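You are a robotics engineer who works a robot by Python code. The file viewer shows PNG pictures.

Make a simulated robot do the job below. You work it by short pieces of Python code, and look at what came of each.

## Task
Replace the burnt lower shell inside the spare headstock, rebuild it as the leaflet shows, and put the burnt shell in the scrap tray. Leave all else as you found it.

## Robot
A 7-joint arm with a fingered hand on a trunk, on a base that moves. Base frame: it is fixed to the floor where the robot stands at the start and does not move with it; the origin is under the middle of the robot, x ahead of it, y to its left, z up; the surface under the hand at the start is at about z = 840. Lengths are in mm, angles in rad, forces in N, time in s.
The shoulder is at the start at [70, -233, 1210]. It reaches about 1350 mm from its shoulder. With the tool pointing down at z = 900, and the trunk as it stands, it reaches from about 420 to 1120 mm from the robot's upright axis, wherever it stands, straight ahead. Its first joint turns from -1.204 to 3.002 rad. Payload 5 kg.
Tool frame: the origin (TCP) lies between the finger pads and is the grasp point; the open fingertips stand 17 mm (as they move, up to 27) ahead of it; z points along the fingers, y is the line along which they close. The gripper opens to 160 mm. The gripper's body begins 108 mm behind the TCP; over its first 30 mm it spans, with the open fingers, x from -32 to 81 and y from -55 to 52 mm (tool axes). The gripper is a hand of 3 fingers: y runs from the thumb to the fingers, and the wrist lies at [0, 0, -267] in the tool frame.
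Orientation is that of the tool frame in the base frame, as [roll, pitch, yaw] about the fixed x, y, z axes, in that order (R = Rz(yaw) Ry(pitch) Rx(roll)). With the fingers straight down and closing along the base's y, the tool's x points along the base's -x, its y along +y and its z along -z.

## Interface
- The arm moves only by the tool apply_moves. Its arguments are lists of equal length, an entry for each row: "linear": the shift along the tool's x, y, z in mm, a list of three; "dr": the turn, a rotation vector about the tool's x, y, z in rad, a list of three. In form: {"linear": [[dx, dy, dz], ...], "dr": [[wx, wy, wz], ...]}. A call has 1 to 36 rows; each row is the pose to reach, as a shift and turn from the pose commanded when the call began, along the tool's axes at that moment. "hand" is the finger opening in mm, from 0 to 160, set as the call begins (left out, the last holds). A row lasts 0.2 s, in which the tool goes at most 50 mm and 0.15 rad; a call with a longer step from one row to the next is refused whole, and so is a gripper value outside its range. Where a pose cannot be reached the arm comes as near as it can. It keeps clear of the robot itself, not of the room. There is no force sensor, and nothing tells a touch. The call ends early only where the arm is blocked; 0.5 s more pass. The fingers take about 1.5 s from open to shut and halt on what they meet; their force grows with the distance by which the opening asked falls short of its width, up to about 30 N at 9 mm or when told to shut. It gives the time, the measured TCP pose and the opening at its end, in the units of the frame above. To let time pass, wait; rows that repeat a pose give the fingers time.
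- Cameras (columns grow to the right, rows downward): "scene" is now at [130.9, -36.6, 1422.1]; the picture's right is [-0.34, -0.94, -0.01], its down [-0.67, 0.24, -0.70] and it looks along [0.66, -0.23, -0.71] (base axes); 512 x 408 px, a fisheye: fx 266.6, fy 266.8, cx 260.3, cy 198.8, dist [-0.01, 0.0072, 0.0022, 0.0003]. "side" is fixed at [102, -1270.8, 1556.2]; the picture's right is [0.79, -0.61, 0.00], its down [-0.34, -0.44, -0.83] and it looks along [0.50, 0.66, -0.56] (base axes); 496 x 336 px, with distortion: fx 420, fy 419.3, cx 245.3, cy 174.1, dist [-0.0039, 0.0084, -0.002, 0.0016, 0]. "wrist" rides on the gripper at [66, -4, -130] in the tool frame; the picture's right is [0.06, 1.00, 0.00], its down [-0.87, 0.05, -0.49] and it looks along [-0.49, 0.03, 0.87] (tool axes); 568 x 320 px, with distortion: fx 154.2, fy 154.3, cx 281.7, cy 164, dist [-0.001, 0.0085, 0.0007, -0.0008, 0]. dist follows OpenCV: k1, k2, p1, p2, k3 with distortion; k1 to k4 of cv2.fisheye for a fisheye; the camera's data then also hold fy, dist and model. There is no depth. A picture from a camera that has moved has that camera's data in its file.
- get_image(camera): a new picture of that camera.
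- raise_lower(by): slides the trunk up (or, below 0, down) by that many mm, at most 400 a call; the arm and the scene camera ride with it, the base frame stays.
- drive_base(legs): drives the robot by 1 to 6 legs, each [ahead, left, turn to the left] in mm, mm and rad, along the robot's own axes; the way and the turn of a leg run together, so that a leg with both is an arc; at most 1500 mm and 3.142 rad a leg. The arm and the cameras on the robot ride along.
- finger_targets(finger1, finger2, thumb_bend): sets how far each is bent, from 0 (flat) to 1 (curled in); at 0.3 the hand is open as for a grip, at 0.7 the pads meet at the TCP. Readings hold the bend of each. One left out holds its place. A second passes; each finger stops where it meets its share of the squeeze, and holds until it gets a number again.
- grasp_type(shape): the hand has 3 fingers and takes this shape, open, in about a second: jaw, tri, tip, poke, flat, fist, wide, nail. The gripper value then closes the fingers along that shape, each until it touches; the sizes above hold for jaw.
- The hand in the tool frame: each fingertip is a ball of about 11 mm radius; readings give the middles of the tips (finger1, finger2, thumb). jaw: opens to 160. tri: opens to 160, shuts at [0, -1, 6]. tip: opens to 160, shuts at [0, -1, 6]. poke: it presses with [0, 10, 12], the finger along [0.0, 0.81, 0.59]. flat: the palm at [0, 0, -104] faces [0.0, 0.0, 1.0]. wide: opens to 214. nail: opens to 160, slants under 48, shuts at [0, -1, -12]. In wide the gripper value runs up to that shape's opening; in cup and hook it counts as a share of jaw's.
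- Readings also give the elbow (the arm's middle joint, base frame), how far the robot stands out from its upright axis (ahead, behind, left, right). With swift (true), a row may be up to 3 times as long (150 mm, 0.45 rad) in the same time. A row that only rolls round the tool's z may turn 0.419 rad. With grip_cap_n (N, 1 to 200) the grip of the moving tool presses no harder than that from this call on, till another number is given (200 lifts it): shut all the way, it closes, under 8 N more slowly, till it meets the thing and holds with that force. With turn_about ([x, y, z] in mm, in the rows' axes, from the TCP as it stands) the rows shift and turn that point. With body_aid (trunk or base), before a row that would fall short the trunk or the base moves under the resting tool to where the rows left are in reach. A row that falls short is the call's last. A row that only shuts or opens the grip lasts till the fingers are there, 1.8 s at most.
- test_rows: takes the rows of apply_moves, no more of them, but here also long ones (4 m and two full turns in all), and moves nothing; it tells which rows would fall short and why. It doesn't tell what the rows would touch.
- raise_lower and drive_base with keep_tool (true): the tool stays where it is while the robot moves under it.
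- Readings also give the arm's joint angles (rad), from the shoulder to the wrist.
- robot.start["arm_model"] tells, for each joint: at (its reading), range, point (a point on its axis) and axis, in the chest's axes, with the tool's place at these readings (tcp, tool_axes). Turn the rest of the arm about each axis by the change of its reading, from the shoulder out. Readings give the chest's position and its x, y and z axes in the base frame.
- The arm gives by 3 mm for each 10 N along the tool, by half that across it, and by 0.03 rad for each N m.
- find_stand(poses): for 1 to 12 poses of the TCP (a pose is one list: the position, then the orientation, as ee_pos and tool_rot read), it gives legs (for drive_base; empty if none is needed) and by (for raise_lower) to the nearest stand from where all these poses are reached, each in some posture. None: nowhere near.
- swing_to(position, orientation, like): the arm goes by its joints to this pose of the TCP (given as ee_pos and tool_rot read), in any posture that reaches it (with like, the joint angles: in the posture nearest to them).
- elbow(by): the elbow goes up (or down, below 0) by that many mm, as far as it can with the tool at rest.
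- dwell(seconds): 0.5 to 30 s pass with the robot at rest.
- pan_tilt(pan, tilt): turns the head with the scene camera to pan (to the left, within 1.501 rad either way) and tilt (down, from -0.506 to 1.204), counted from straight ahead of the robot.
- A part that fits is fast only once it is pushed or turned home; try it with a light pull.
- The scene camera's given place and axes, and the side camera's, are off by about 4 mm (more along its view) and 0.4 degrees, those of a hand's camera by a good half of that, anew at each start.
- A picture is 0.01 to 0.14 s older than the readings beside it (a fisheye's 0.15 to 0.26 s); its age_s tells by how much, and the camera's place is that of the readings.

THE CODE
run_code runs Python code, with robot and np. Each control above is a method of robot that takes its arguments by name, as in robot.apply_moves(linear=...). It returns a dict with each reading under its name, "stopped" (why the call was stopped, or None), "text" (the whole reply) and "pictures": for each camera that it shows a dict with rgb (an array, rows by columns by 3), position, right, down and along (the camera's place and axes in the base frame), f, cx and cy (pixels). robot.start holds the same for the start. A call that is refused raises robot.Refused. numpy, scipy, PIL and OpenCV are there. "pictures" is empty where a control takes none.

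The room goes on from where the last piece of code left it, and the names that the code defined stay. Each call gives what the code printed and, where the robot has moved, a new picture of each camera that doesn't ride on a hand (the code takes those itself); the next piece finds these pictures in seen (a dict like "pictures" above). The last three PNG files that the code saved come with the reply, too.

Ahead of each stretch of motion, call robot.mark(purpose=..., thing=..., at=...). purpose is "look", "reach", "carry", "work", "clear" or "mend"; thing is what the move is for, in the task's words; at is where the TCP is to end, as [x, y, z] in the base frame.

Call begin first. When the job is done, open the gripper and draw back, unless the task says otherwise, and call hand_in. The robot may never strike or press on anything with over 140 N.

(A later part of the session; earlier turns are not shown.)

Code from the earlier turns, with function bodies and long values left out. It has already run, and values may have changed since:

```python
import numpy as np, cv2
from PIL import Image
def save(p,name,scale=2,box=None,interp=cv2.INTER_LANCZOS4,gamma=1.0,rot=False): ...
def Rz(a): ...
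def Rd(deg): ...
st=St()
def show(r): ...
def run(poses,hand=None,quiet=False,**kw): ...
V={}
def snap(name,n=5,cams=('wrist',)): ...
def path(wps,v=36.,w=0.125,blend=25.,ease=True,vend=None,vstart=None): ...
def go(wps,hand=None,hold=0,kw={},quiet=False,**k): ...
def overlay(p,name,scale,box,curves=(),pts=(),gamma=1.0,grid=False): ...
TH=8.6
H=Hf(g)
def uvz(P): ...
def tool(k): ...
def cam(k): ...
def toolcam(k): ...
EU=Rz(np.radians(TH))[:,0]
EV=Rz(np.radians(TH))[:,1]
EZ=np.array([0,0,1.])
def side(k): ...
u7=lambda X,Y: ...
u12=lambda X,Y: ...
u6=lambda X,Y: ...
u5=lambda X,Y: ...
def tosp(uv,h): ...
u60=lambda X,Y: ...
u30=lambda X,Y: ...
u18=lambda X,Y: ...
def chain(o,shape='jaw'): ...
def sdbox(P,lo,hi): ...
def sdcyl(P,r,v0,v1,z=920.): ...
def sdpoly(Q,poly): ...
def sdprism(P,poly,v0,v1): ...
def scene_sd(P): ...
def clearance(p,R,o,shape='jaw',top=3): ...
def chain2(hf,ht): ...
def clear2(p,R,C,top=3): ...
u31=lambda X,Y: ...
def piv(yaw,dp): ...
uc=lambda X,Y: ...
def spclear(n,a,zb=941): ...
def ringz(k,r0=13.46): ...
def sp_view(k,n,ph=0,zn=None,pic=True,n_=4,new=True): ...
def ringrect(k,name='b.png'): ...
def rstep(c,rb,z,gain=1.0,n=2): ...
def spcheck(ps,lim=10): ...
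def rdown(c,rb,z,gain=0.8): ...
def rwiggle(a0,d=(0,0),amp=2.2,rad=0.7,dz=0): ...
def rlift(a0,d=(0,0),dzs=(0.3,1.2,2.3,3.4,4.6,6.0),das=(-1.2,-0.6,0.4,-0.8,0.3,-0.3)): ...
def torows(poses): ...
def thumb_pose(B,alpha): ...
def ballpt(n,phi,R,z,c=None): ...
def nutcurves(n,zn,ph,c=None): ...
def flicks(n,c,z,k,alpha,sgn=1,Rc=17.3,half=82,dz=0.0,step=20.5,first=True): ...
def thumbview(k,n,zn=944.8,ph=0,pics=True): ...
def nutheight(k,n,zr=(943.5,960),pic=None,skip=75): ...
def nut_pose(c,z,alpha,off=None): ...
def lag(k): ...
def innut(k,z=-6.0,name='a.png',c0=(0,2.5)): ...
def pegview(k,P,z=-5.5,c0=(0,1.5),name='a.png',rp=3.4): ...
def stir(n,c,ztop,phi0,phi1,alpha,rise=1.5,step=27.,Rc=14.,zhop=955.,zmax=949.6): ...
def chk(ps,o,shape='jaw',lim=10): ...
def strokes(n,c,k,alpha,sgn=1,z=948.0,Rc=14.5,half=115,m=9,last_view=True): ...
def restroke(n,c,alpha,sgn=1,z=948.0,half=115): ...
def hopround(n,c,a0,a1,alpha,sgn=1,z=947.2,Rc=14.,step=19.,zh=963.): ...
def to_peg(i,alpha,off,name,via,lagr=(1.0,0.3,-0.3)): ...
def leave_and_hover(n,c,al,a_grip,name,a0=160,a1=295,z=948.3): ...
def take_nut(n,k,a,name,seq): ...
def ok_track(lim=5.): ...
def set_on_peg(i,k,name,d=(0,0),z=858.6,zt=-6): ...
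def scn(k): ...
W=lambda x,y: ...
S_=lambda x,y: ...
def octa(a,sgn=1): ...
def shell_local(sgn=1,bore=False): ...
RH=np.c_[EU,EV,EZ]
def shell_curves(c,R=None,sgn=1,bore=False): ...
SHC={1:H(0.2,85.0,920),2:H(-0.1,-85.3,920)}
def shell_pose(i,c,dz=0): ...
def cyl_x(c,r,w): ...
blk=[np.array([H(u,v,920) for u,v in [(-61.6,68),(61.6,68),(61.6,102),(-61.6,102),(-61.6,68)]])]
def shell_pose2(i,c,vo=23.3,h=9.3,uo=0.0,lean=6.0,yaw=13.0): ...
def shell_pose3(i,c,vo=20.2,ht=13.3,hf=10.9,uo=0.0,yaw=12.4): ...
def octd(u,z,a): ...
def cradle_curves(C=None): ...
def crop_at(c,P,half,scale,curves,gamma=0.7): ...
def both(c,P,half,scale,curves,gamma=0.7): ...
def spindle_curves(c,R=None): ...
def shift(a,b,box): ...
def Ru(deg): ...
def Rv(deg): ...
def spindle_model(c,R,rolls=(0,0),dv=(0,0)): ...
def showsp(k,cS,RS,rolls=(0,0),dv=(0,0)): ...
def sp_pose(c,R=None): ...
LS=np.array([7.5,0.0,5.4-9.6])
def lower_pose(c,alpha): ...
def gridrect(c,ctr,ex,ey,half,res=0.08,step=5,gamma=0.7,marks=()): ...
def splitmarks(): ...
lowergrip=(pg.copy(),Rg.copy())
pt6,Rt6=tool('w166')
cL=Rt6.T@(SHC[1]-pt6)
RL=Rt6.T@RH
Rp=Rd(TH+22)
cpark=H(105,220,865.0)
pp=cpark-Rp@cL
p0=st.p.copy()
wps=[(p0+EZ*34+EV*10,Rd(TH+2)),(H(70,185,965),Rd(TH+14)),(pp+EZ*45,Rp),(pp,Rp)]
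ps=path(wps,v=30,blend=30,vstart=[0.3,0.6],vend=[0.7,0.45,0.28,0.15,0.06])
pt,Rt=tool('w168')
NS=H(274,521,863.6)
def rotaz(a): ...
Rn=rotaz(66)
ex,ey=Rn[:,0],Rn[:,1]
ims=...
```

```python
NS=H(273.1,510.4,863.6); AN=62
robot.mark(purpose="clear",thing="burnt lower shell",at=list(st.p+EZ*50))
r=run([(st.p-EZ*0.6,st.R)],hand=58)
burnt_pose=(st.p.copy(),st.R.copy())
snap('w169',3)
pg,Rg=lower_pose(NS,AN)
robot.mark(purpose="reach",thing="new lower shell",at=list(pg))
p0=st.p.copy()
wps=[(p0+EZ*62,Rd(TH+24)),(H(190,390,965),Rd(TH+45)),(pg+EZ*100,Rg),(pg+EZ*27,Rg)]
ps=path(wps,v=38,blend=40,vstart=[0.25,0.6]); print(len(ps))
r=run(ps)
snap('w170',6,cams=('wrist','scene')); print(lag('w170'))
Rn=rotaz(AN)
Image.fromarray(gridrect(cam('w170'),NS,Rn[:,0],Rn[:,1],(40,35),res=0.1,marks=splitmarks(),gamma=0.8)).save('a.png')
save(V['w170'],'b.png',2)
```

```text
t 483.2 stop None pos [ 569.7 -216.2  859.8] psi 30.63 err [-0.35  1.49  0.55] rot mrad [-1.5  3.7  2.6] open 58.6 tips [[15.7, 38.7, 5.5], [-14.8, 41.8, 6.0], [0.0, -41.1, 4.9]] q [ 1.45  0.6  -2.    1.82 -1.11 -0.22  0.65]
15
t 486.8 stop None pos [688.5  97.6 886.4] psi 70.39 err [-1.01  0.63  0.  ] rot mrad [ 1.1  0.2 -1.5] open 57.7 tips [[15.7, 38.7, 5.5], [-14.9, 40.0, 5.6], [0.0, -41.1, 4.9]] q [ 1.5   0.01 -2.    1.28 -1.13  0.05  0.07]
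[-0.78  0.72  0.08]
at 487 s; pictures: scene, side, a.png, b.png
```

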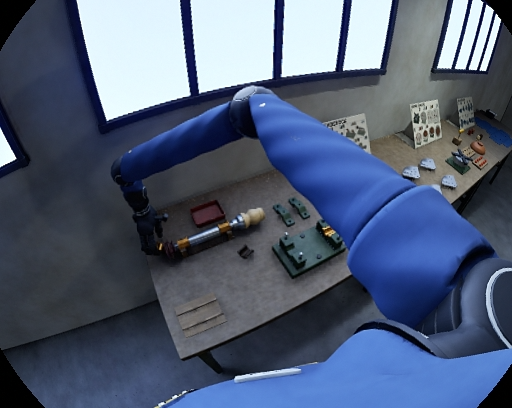

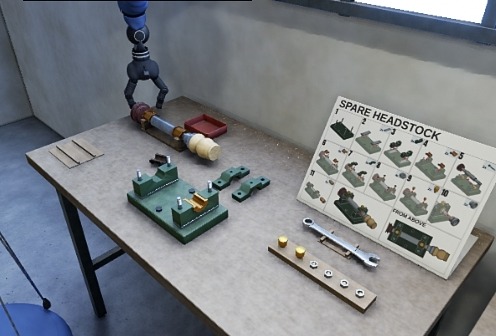

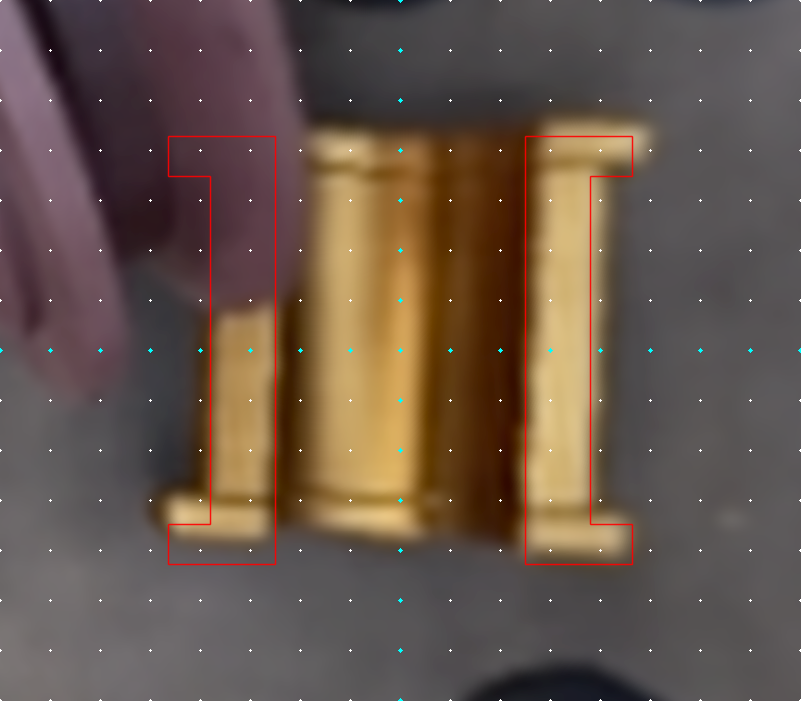

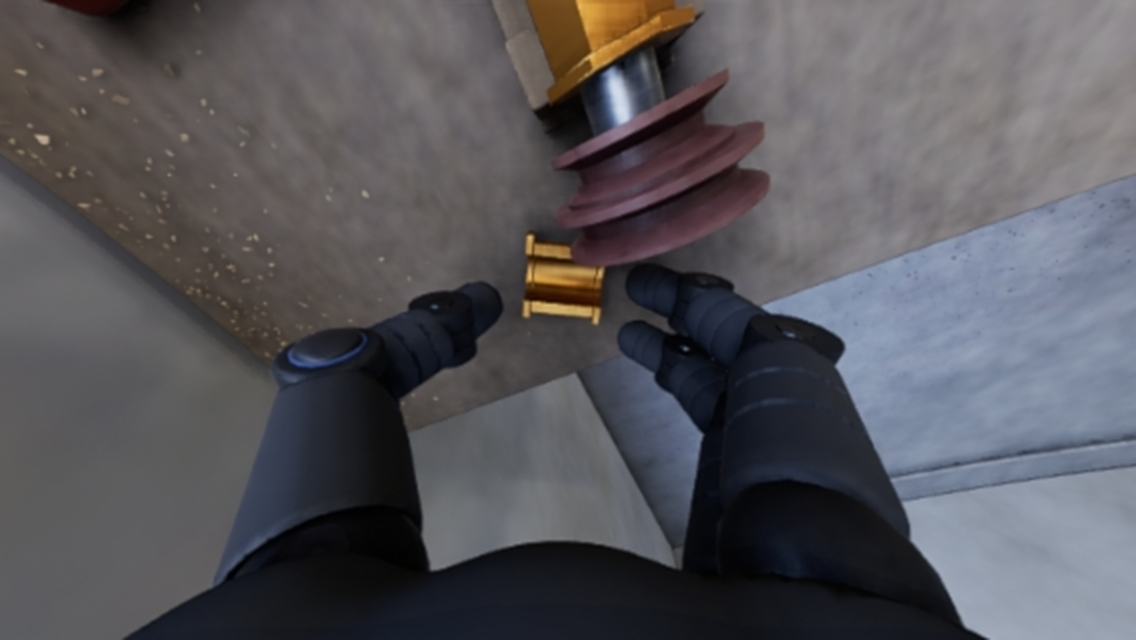

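```python
NS=NS+Rn[:,0]*0.5+Rn[:,1]*1.9; AN=59.7; Rn=rotaz(AN)
pg,Rg=lower_pose(NS-lag('w170')*[0.7,0.7,0]+EZ*0.7,AN)
r=go([(pg+EZ*14,Rg),(pg,Rg)],v=9,blend=5,quiet=True)
r=run([(pg,Rg)],hand=20,grip_cap_n=15)
snap('w171',6,cams=('wrist',)); print(lag('w171'))
pt,Rt=tool('w171'); print([ ((pt+Rt@t-NS)@Rn).round(1) for t in V['w171']['tips']])
Image.fromarray(gridrect(cam('w171'),NS,Rn[:,0],Rn[:,1],(40,40),res=0.1,marks=splitmarks(),gamma=0.8)).save('a.png')
save(V['w171'],'b.png',5,box=(190,80,380,230))
```

```text
t 490.3 stop None pos [688.6  95.9 862. ] psi 68.16 err [-0.11 -1.56  1.9 ] rot mrad [ 0.1 -5.  -0.4] open 36.7 tips [[14.6, 26.8, 6.4], [-14.5, 28.7, 5.8], [-0.1, -27.5, 4.8]] q [ 1.46  0.01 -2.01  1.25 -1.12  0.02  0.09]
[ 0.18 -0.74  1.24]
[array([-8. , 25.6, -8.8]), array([21.1, 27.5, -8.2]), array([  6.7, -28.7,  -6.9])]
at 490 s; pictures: scene, side, a.png, b.png
```

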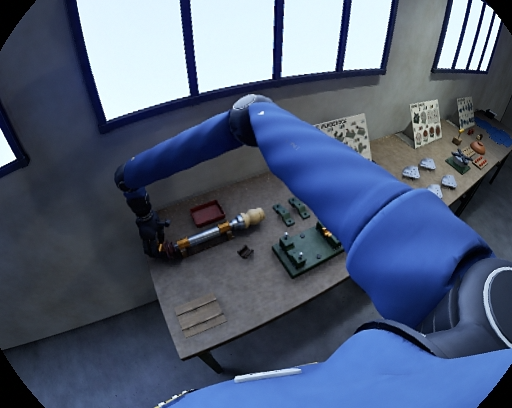

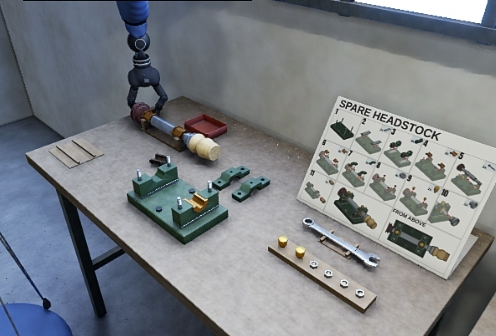

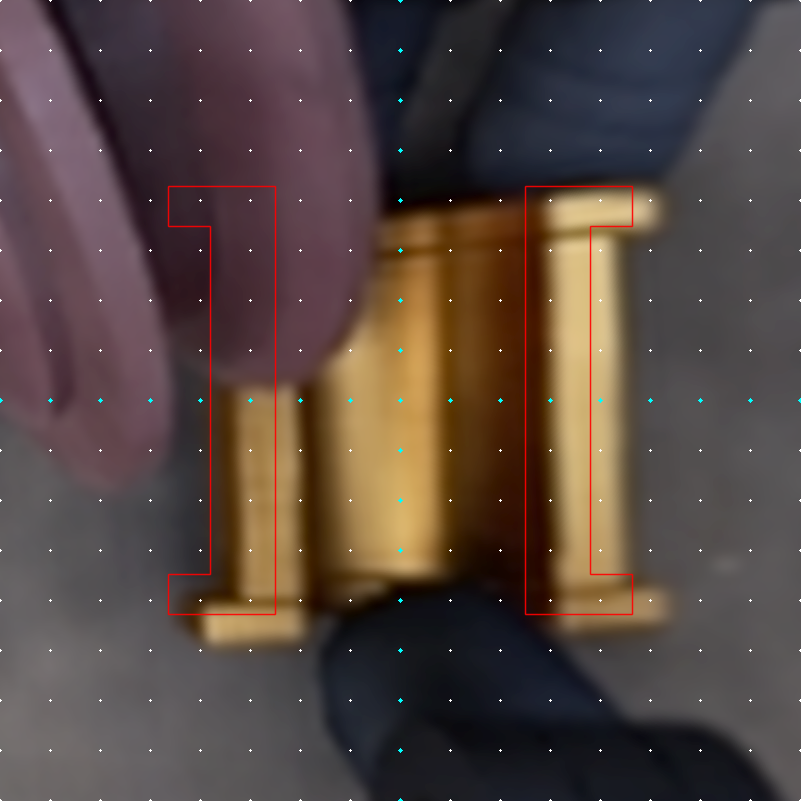

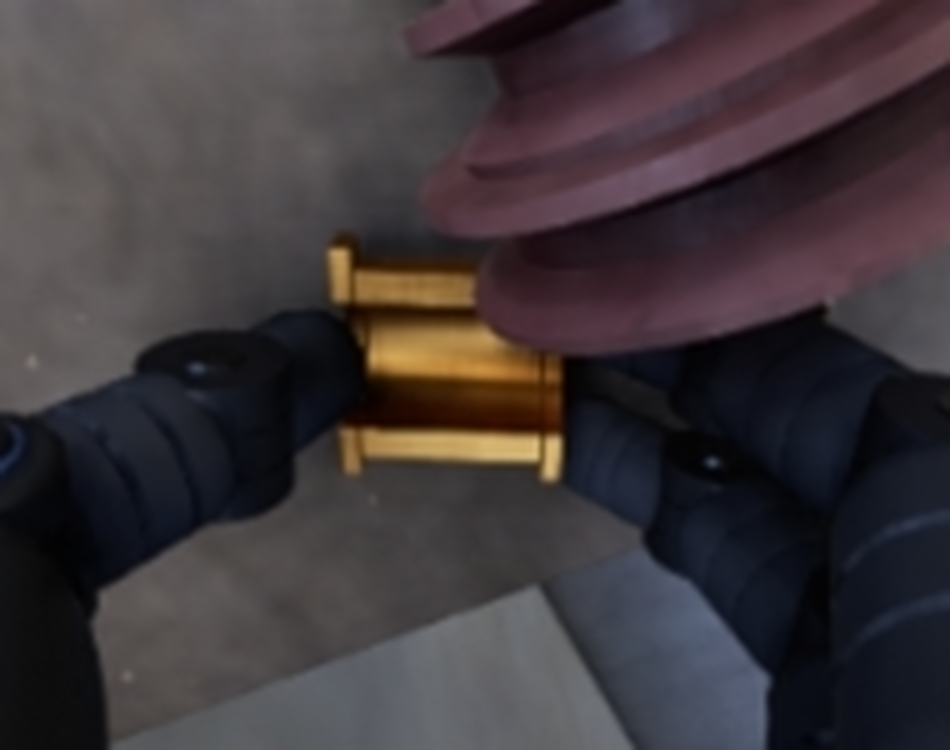

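```python
robot.mark(purpose="carry",thing="new lower shell",at=list(lowergrip[0]))
p0=st.p.copy()
r=go([(p0+EZ*5,st.R),(p0+EZ*14+EV*5,st.R)],v=5,blend=3,vstart=[0.3,0.6])
snap('w172',6,cams=('wrist',)); print(lag('w172'))
tc=toolcam('w172')
Image.fromarray(np.hstack([gridrect(toolcam(k),LS,[-1,0,0],[0,1,0],(32,36),res=0.1,marks=splitmarks(),gamma=0.8) for k in ('w171','w172')])).save('a.png')
save(V['w172'],'b.png',5,box=(190,80,380,230))
```

```text
t 491.7 stop None pos [688.1 102.5 874.5] psi 68.16 err [0.13 0.09 0.4 ] rot mrad [-1.5 -1.1 -0.4] open 28.0 tips [[14.9, 23.0, 5.3], [-14.9, 24.5, 5.5], [0.0, -24.7, 4.2]] q [ 1.48  0.01 -2.    1.26 -1.13  0.03  0.09]
[ 0.08 -0.43 -0.71]
at 492 s; pictures: scene, side, a.png, b.png
```

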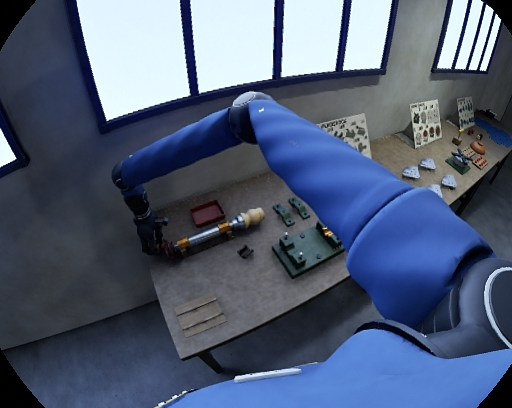

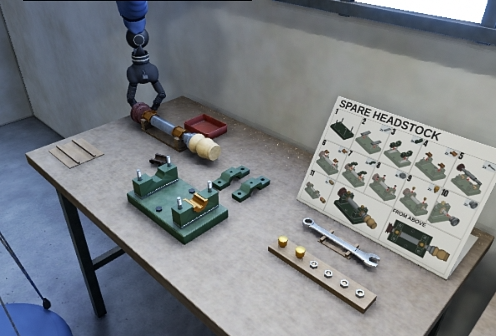

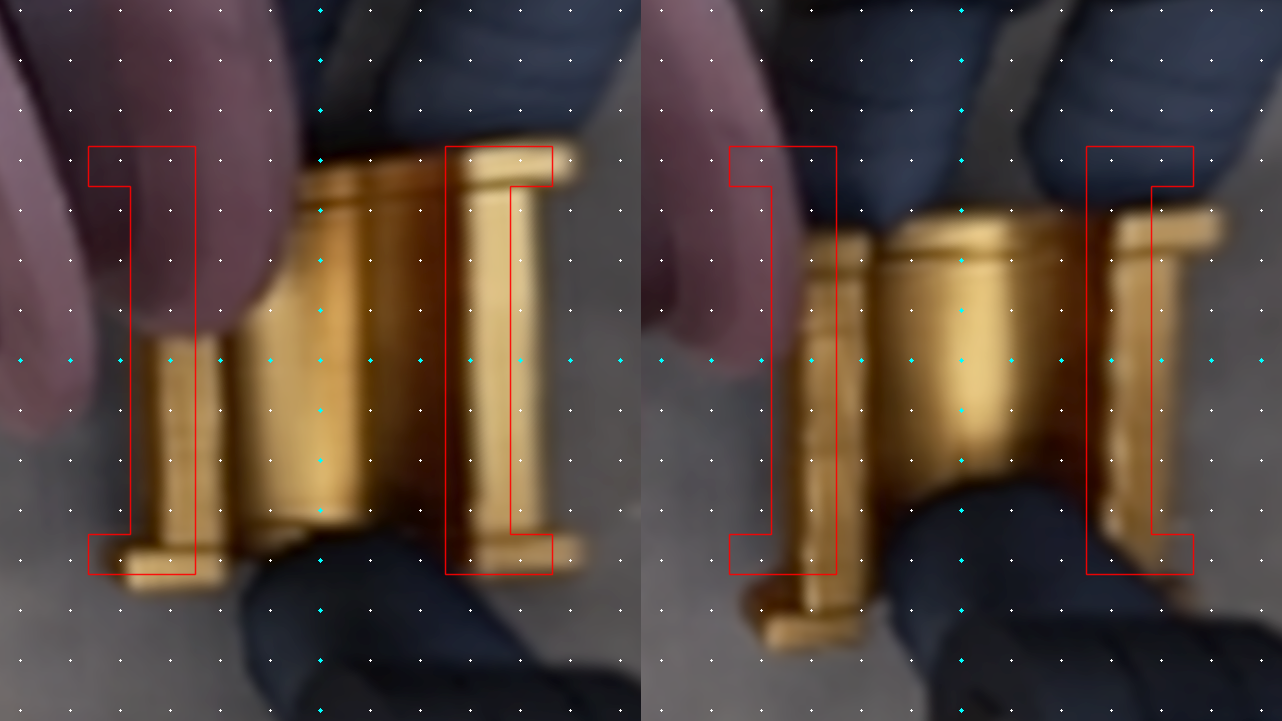

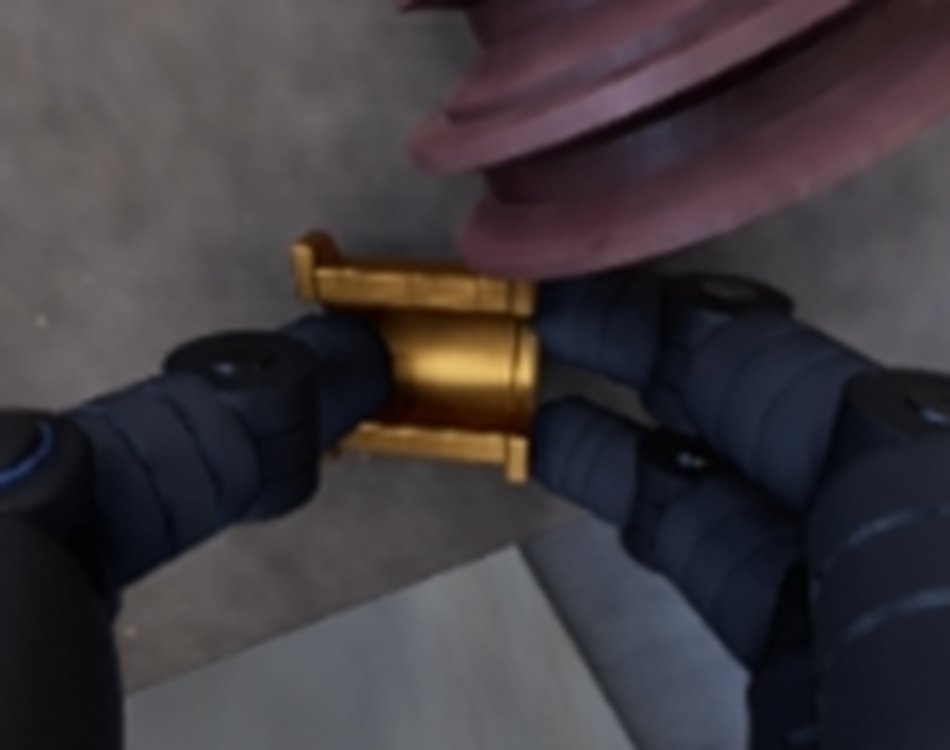

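```python
robot.mark(purpose="mend",thing="new lower shell",at=list(st.p-EZ*8))
p0=st.p.copy()
r=run([(p0-EZ*d,st.R) for d in (2,4.5,6.5,7.5)],quiet=True); show(r)
r=run([(st.p,st.R)],hand=60)
snap('w173',6,cams=('wrist',)); print(lag('w173'))
Image.fromarray(gridrect(cam('w173'),NS,Rn[:,0],Rn[:,1],(40,40),res=0.1,marks=splitmarks(),gamma=0.8)).save('a.png')
save(V['w173'],'b.png',5,box=(190,80,380,230))
```

```text
t 492.9 stop None pos [687.7 101.8 866.8] psi 68.16 err [-0.27 -0.61  0.2 ] rot mrad [-1.5 -1.1 -0.4] open 28.3 tips [[14.9, 23.0, 5.3], [-14.9, 24.5, 5.5], [0.0, -24.7, 4.2]] q [ 1.47  0.   -2.    1.25 -1.12  0.02  0.09]
t 494.3 stop None pos [687.8 101.8 867.2] psi 68.16 err [-0.17 -0.61  0.6 ] rot mrad [-1.5 -1.1 -0.4] open 59.7 tips [[15.6, 40.4, 7.3], [-14.9, 40.5, 6.3], [-0.6, -42.1, 5.3]] q [ 1.47  0.   -2.    1.25 -1.13  0.02  0.09]
[-0.61 -0.6   0.19]
at 494 s; pictures: scene, side, a.png, b.png
```

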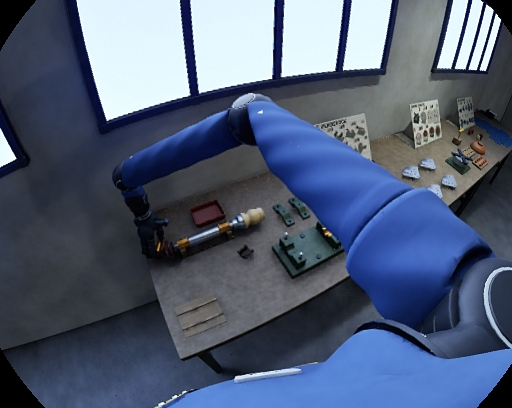

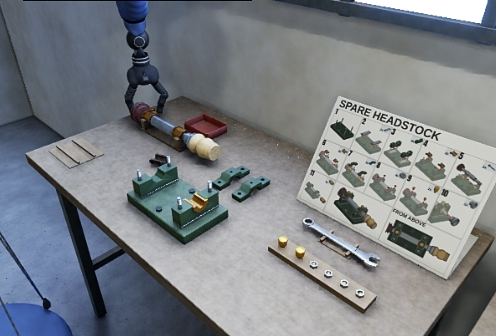

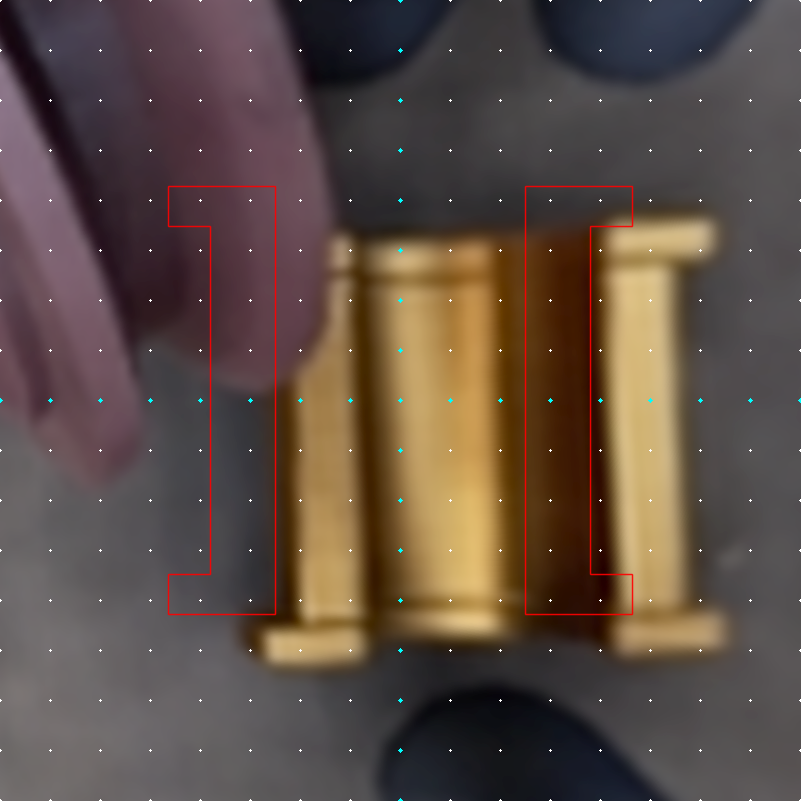

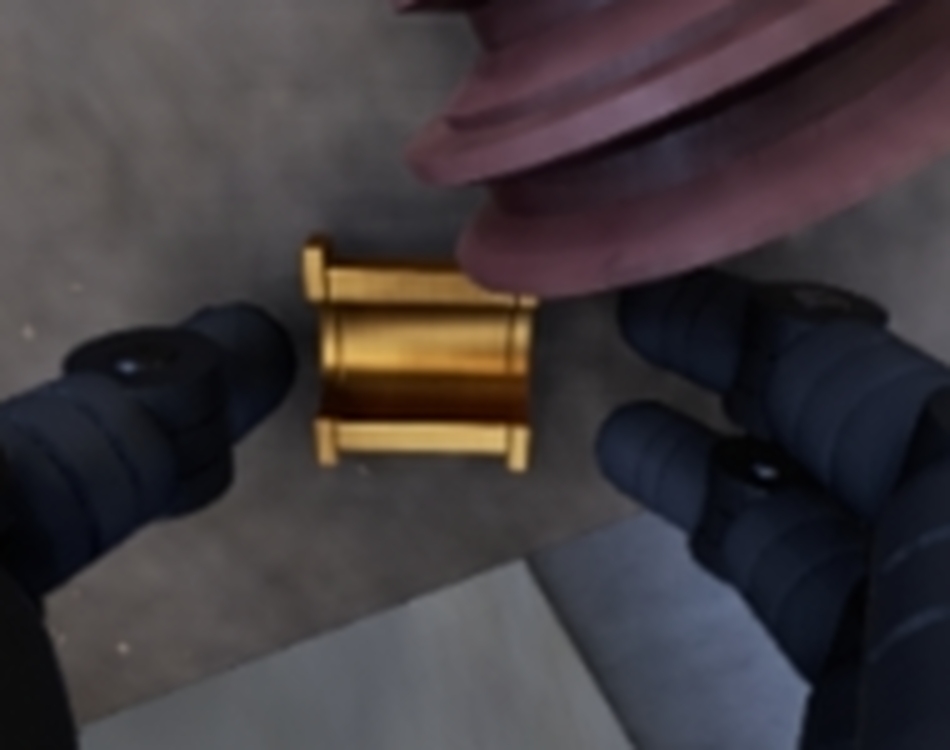

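```python
NS=NS+Rn[:,0]*8.7-Rn[:,1]*4.3; AN=61.4; Rn=rotaz(AN)
def lower_pose2(c,a,yaw=9.8,xo=8.8,depth=9.0):
    Rs=rotaz(a); return np.asarray(c)+Rs[:,0]*xo+EZ*(5.4-depth),Rd(TH+a+yaw)
pg,Rg=lower_pose2(NS-lag('w173')*[0.7,0.7,0],AN,depth=8.4)
print(pg,[((pg+Rg@np.array(t)-NS)@Rn).round(1) for t in ([15,33,6],[-15,28,6],[0,-31,5])])
r=go([(pg+EZ*3,Rg),(pg,Rg)],v=6,w=0.07,blend=2,quiet=True)
snap('w174',4); print(lag('w174'))
r=run([(pg,Rg)],hand=24,grip_cap_n=12)
snap('w175',6,cams=('wrist',)); print(lag('w175'))
pt,Rt=tool('w175'); print([ ((pt+Rt@t-NS)@Rn).round(1) for t in V['w175']['tips']])
Image.fromarray(np.hstack([gridrect(cam(k),NS,Rn[:,0],Rn[:,1],(35,45),res=0.1,marks=splitmarks(),gamma=0.7) for k in ('w174','w175')])).save('a.png')
save(V['w175'],'b.png',5,box=(190,80,380,230))
```

```text
[696.06 106.17 860.6 ] [array([-11.1,  29.7,  -9. ]), array([19.4, 29.9, -9. ]), array([ 14.6, -30.8,  -8. ])]
[ 0.56  0.3  -0.2 ]
t 497.3 stop None pos [696.  107.2 859.9] psi 79.90 err [-0.06  1.03 -0.7 ] rot mrad [ 2.5 -3.1  3.9] open 40.1 tips [[15.9, 29.4, 5.9], [-14.7, 28.8, 4.4], [-0.3, -30.7, 4.5]] q [ 1.48 -0.02 -2.04  1.22 -1.09  0.06 -0.12]
[ 0.44  0.25 -0.45]
[array([-11. ,  25.6,  -9.5]), array([19.2, 30.3, -7.9]), array([ 15.4, -30.8,  -7.9])]
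at 497 s; pictures: scene, side, a.png, b.png
```

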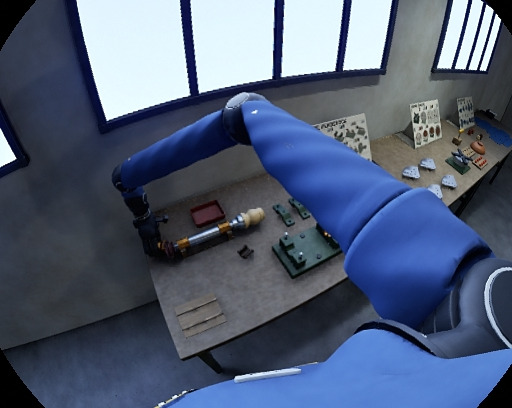

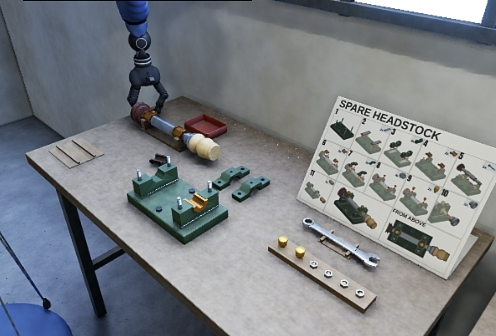

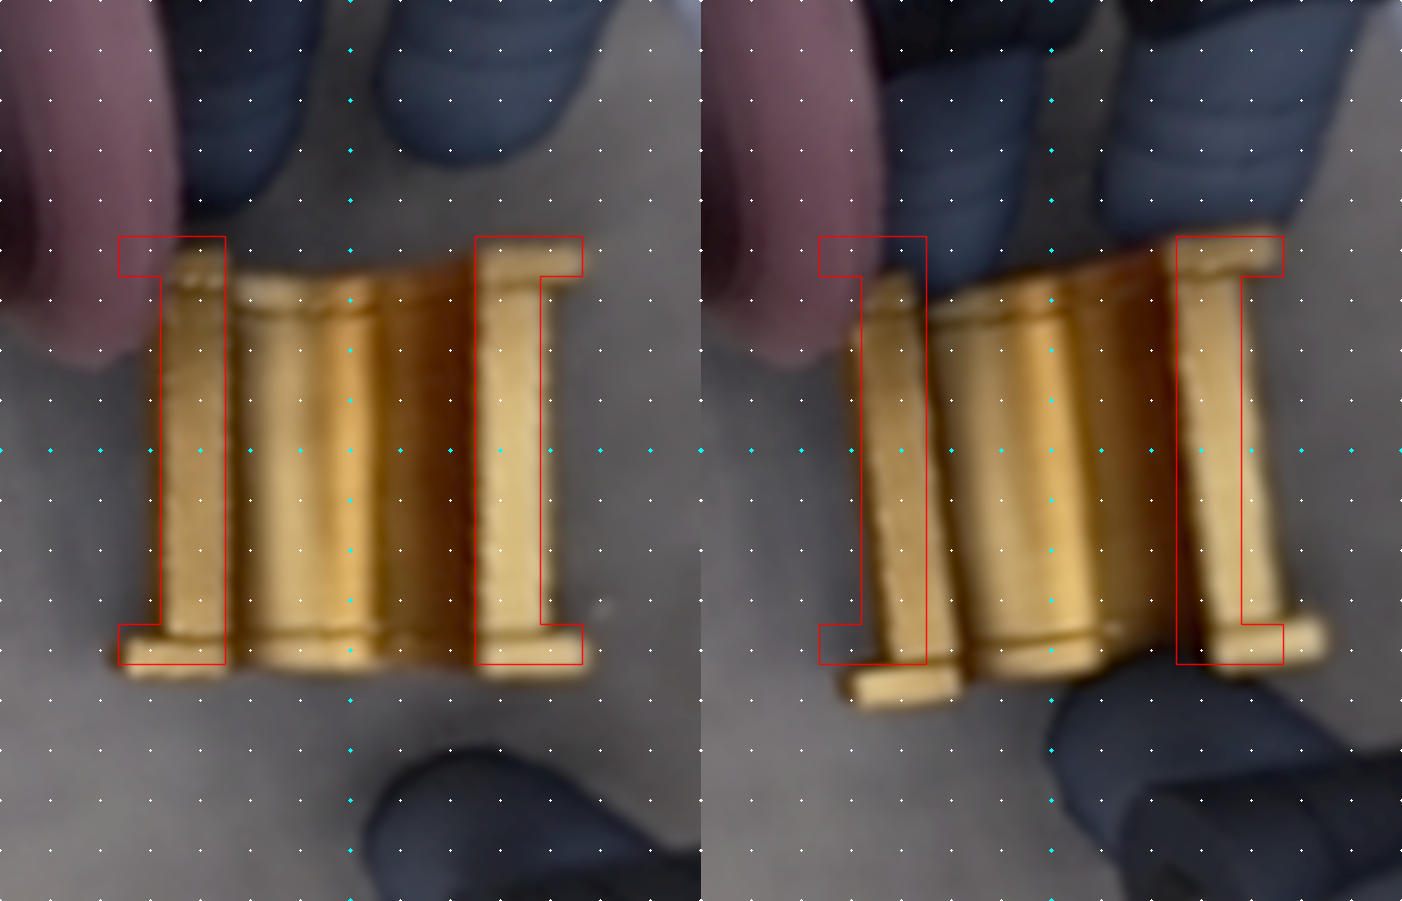

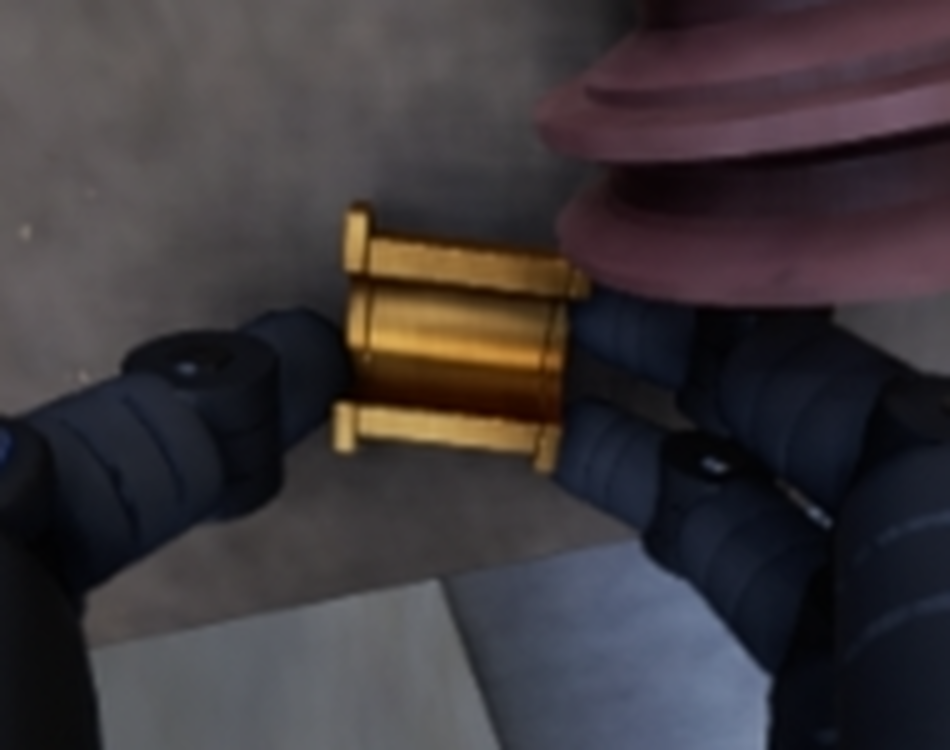

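```python
robot.mark(purpose="carry",thing="new lower shell",at=list(lowergrip[0]))
p0=st.p.copy()
r=go([(p0+EZ*16+EV*2,st.R)],v=5,vstart=[0.3,0.6])
snap('w176',6,cams=('wrist',)); print(lag('w176'))
Image.fromarray(np.hstack([gridrect(toolcam(k),LS+[0,0,1.2],[-1,0,0],[0,1,0],(32,36),res=0.1,marks=splitmarks(),gamma=0.8) for k in ('w175','w176')])).save('a.png')
```

```text
t 498.8 stop None pos [695.  108.1 876.4] psi 79.90 err [-0.77 -0.04 -0.2 ] rot mrad [ 2.5 -3.1  3.9] open 39.5 tips [[15.1, 30.3, 6.2], [-15.4, 29.4, 6.0], [-0.3, -30.7, 4.5]] q [ 1.49 -0.01 -2.03  1.24 -1.11  0.06 -0.1 ]
[-0.45  0.04 -0.61]
at 499 s; pictures: scene, side, a.png
```

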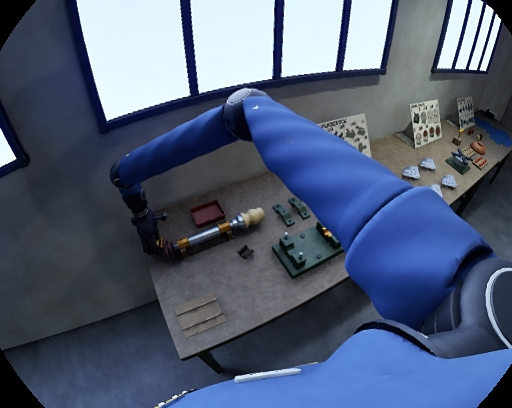

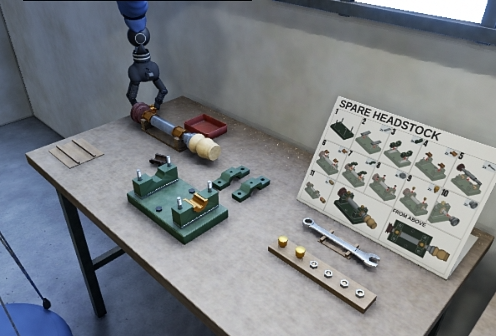

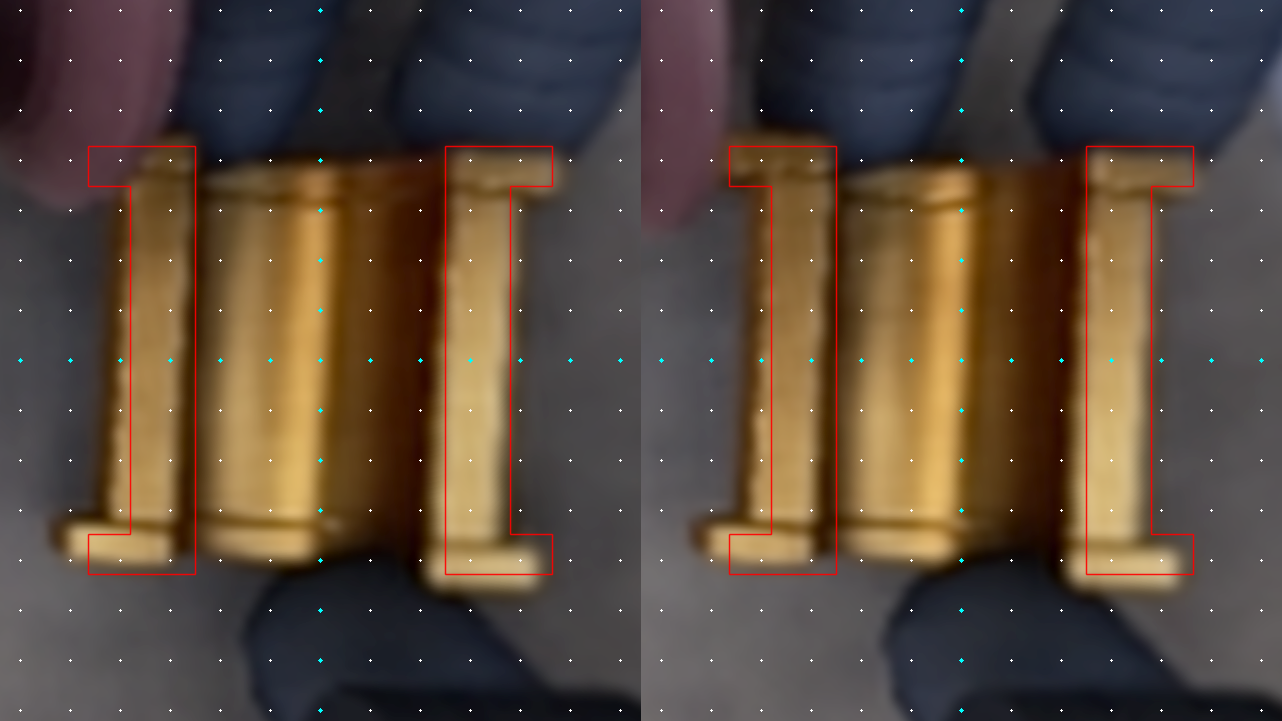

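```python
cN=np.array([8.4,0.1,-3.0]); yawN=3.0
Rg=Rd(TH+yawN); pg=SHC[1]-Rg@cN
robot.mark(purpose="carry",thing="new lower shell",at=list(pg))
p0=st.p.copy()
wps=[(p0+EZ*92+EV*3,Rd(TH+69)),(H(45,150,990),Rd(TH+9)),(pg+EZ*65,Rg),(pg+EZ*18,Rg)]
ps=path(wps,v=38,blend=40,vstart=[0.25,0.6],vend=[0.7,0.45,0.25,0.1]); print(len(ps))
r=run(ps)
snap('w177',8,cams=('wrist',)); print(lag('w177'))
def seatmarks(): return [np.array([(20.3,17),(61.6,17),(61.6,-17),(20.3,-17),(20.3,17)])*[s,1] for s in (1,-1)]
pt,Rt=tool('w177'); cn=pt+Rt@cN; print((cn-SHC[1])@RH)
Image.fromarray(np.vstack([gridrect(cam('w177'),SHC[1],EU,EV,(66,28),res=0.1,marks=seatmarks(),gamma=0.7),gridrect(cam('w177'),np.r_[SHC[1][:2],cn[2]],EU,EV,(66,28),res=0.1,marks=splitmarks(),gamma=0.7)])).save('a.png')
```

```text
21
t 503.6 stop None pos [ 487.6 -371.9  934.5] psi 11.84 err [-1.06 -2.47 -0.5 ] rot mrad [-3.3  3.4  6.2] open 39.6 tips [[15.1, 30.3, 6.2], [-15.4, 29.4, 6.0], [-0.3, -30.7, 4.5]] q [ 1.55  0.95 -2.01  2.08 -1.18 -0.23  0.88]
[-0.2  -1.62 -0.38]
[-0.42 -1.6  17.65]
at 504 s; pictures: scene, side, a.png
```

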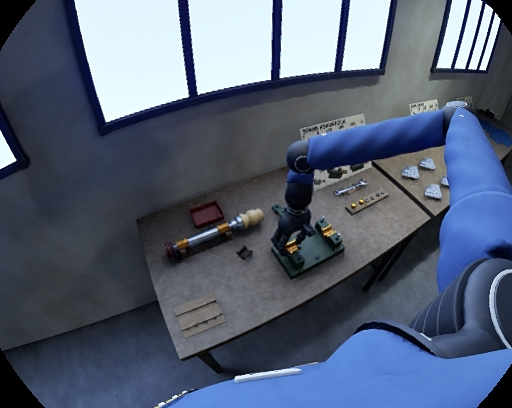

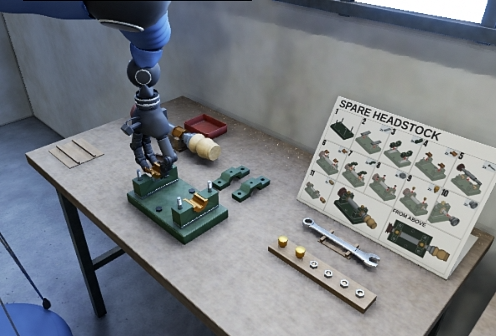

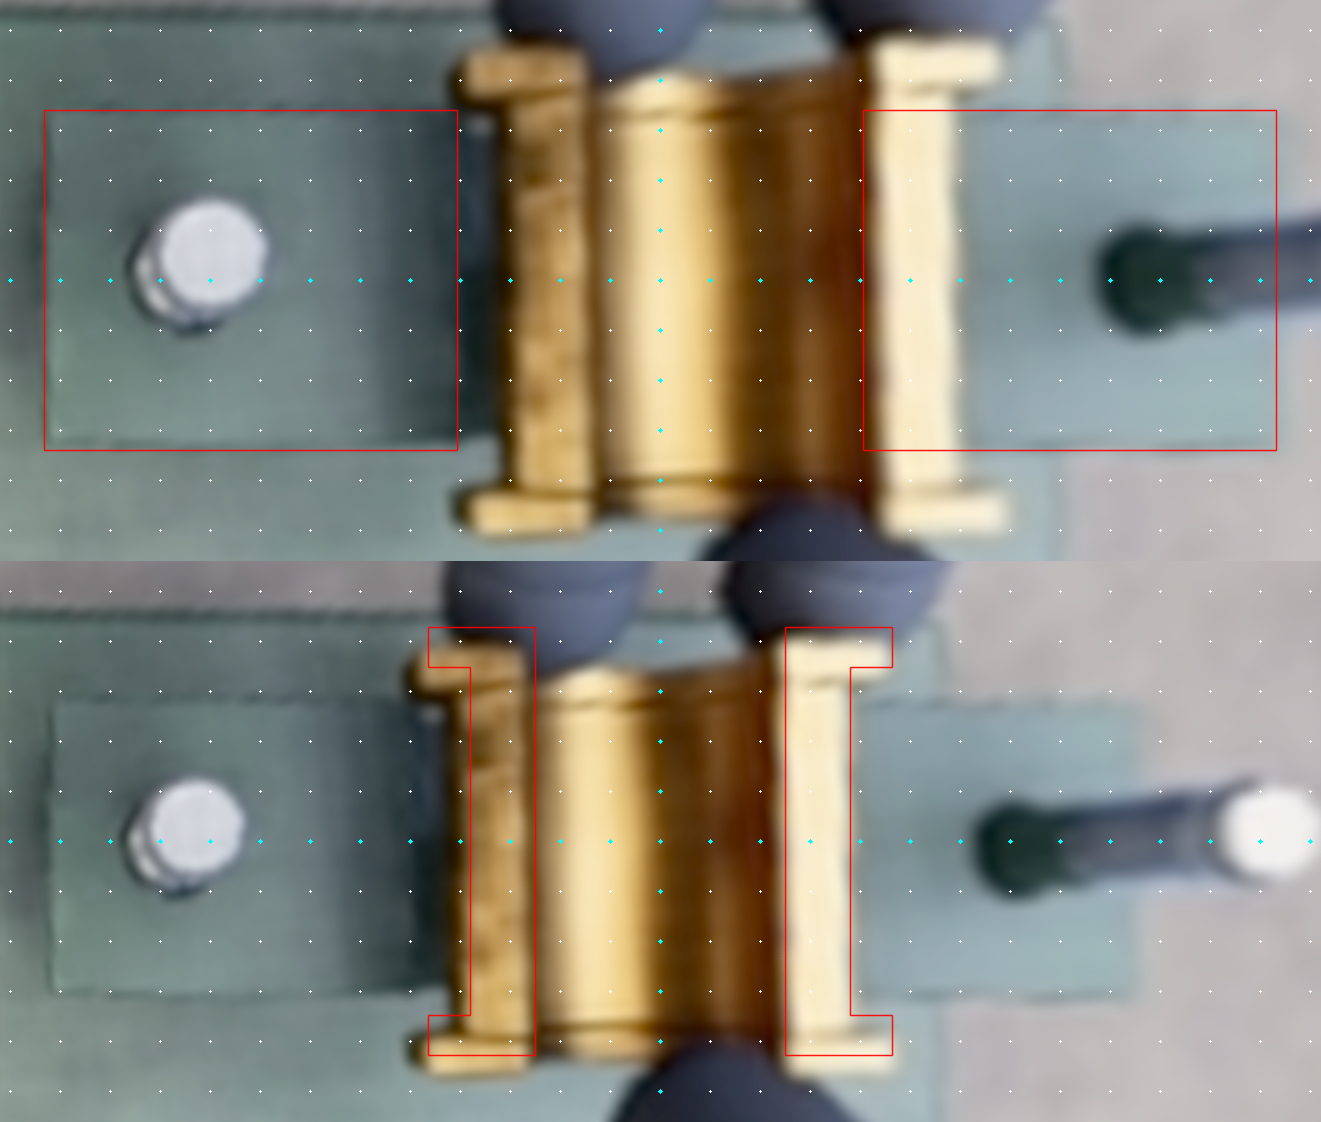

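```python
Rg=Rd(TH+yawN-0.8); pg=SHC[1]-Rg@cN+EU*0.6+EV*1.0
r=run([(pg+EZ*16.5,Rg),(pg+EZ*15,Rg),(pg+EZ*14,Rg)])
def seatview(k):
    snap(k,8,cams=('wrist',)); print(lag(k))
    pt,Rt=tool(k); cn=pt+Rt@cN; print((cn-SHC[1])@RH)
    Image.fromarray(np.vstack([gridrect(cam(k),SHC[1],EU,EV,(66,28),res=0.1,marks=seatmarks(),gamma=0.7),gridrect(cam(k),np.r_[SHC[1][:2],cn[2]],EU,EV,(66,28),res=0.1,marks=splitmarks(),gamma=0.7)])).save('a.png')
seatview('w178')
```

```text
t 504.4 stop None pos [ 490.2 -371.2  931.5] psi 10.81 err [ 1.07 -2.73  0.5 ] rot mrad [-0.3  5.   2.2] open 39.6 tips [[15.1, 30.3, 6.2], [-15.4, 29.4, 6.0], [-0.3, -30.7, 4.5]] q [ 1.54  0.95 -2.    2.08 -1.18 -0.24  0.9 ]
[ 0.49 -2.16  0.28]
[ 0.78 -1.22 14.32]
at 504 s; pictures: scene, side, a.png
```

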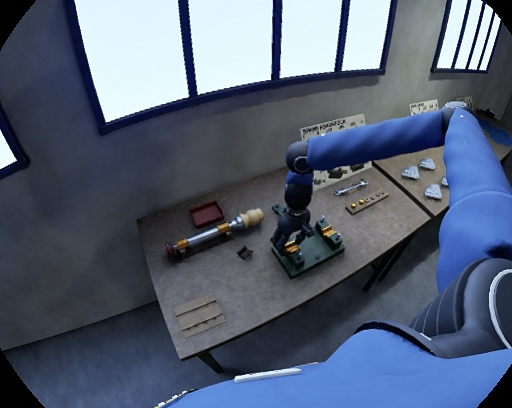

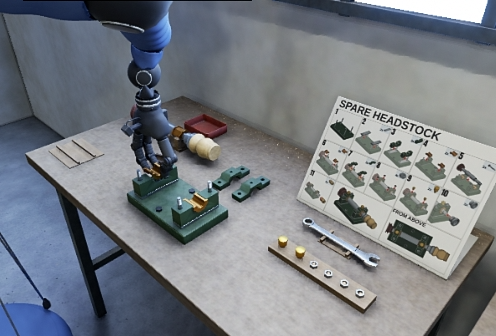

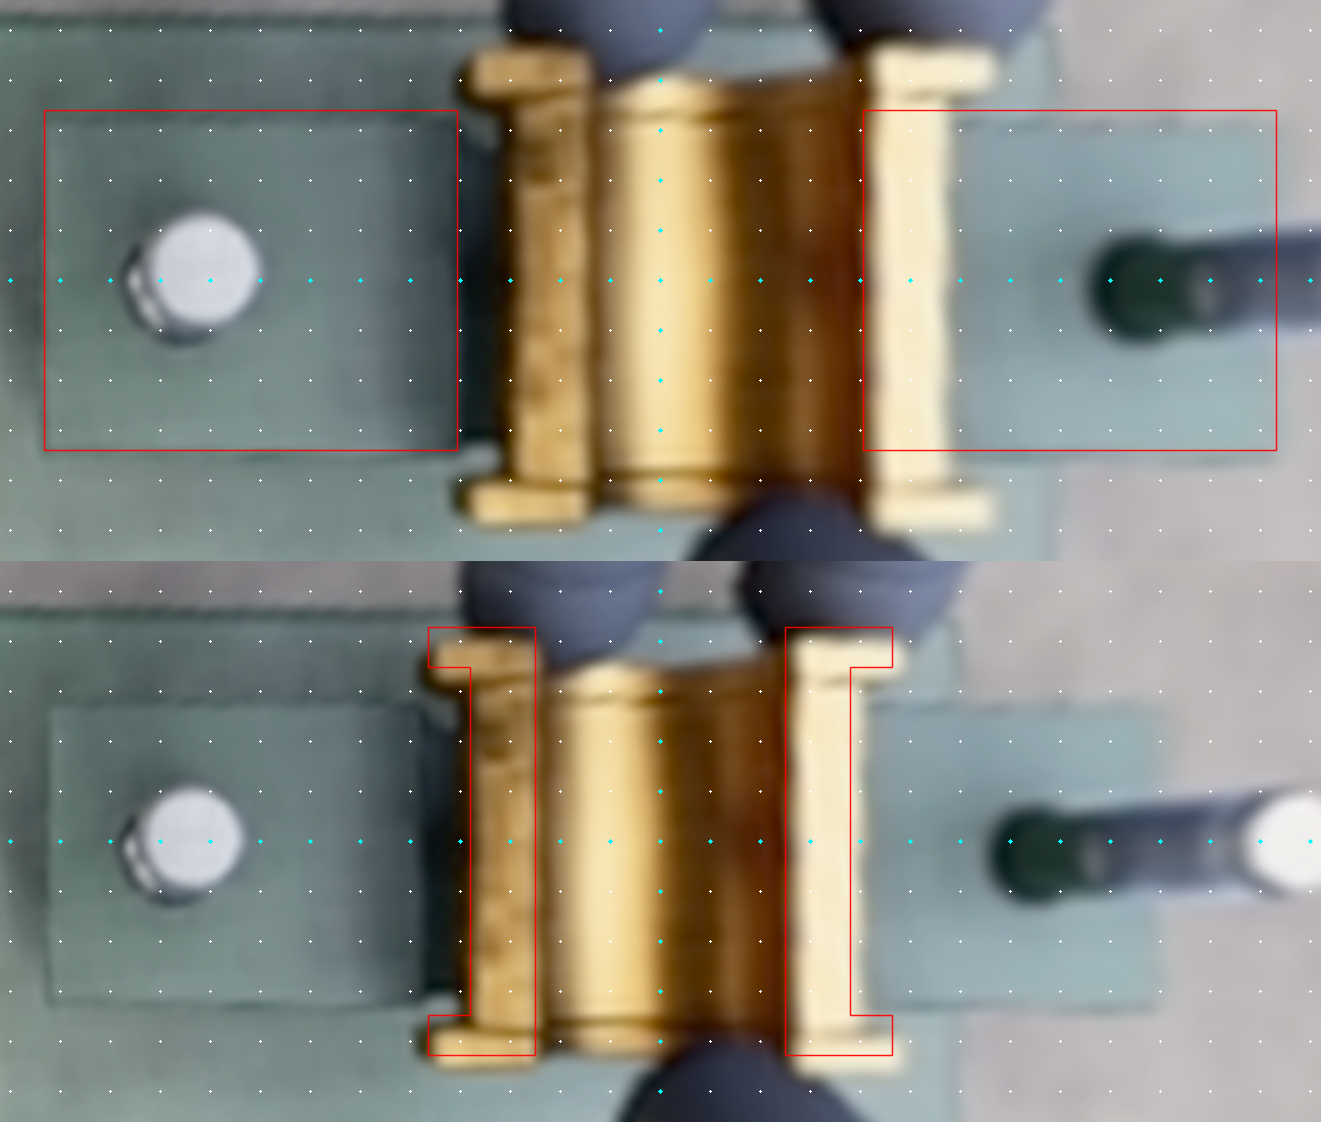

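```python
pg=pg-EU*0.4-EV*0.1
r=run([(pg+EZ*d,Rg) for d in (12.8,11,8.5,5.5,2.8,0.8,-0.3)])
seatview('w179')
```

```text
t 506.1 stop None pos [ 490.1 -369.9  917. ] psi 10.81 err [ 1.35 -1.27  0.3 ] rot mrad [-0.3  5.   2.2] open 39.6 tips [[15.1, 30.3, 6.2], [-15.4, 29.4, 6.0], [-0.3, -30.7, 4.5]] q [ 1.52  0.94 -2.01  2.06 -1.16 -0.25  0.89]
[ 0.78 -0.79 -0.07]
[ 0.87 -0.   -0.33]
at 506 s; pictures: scene, side, a.png
```

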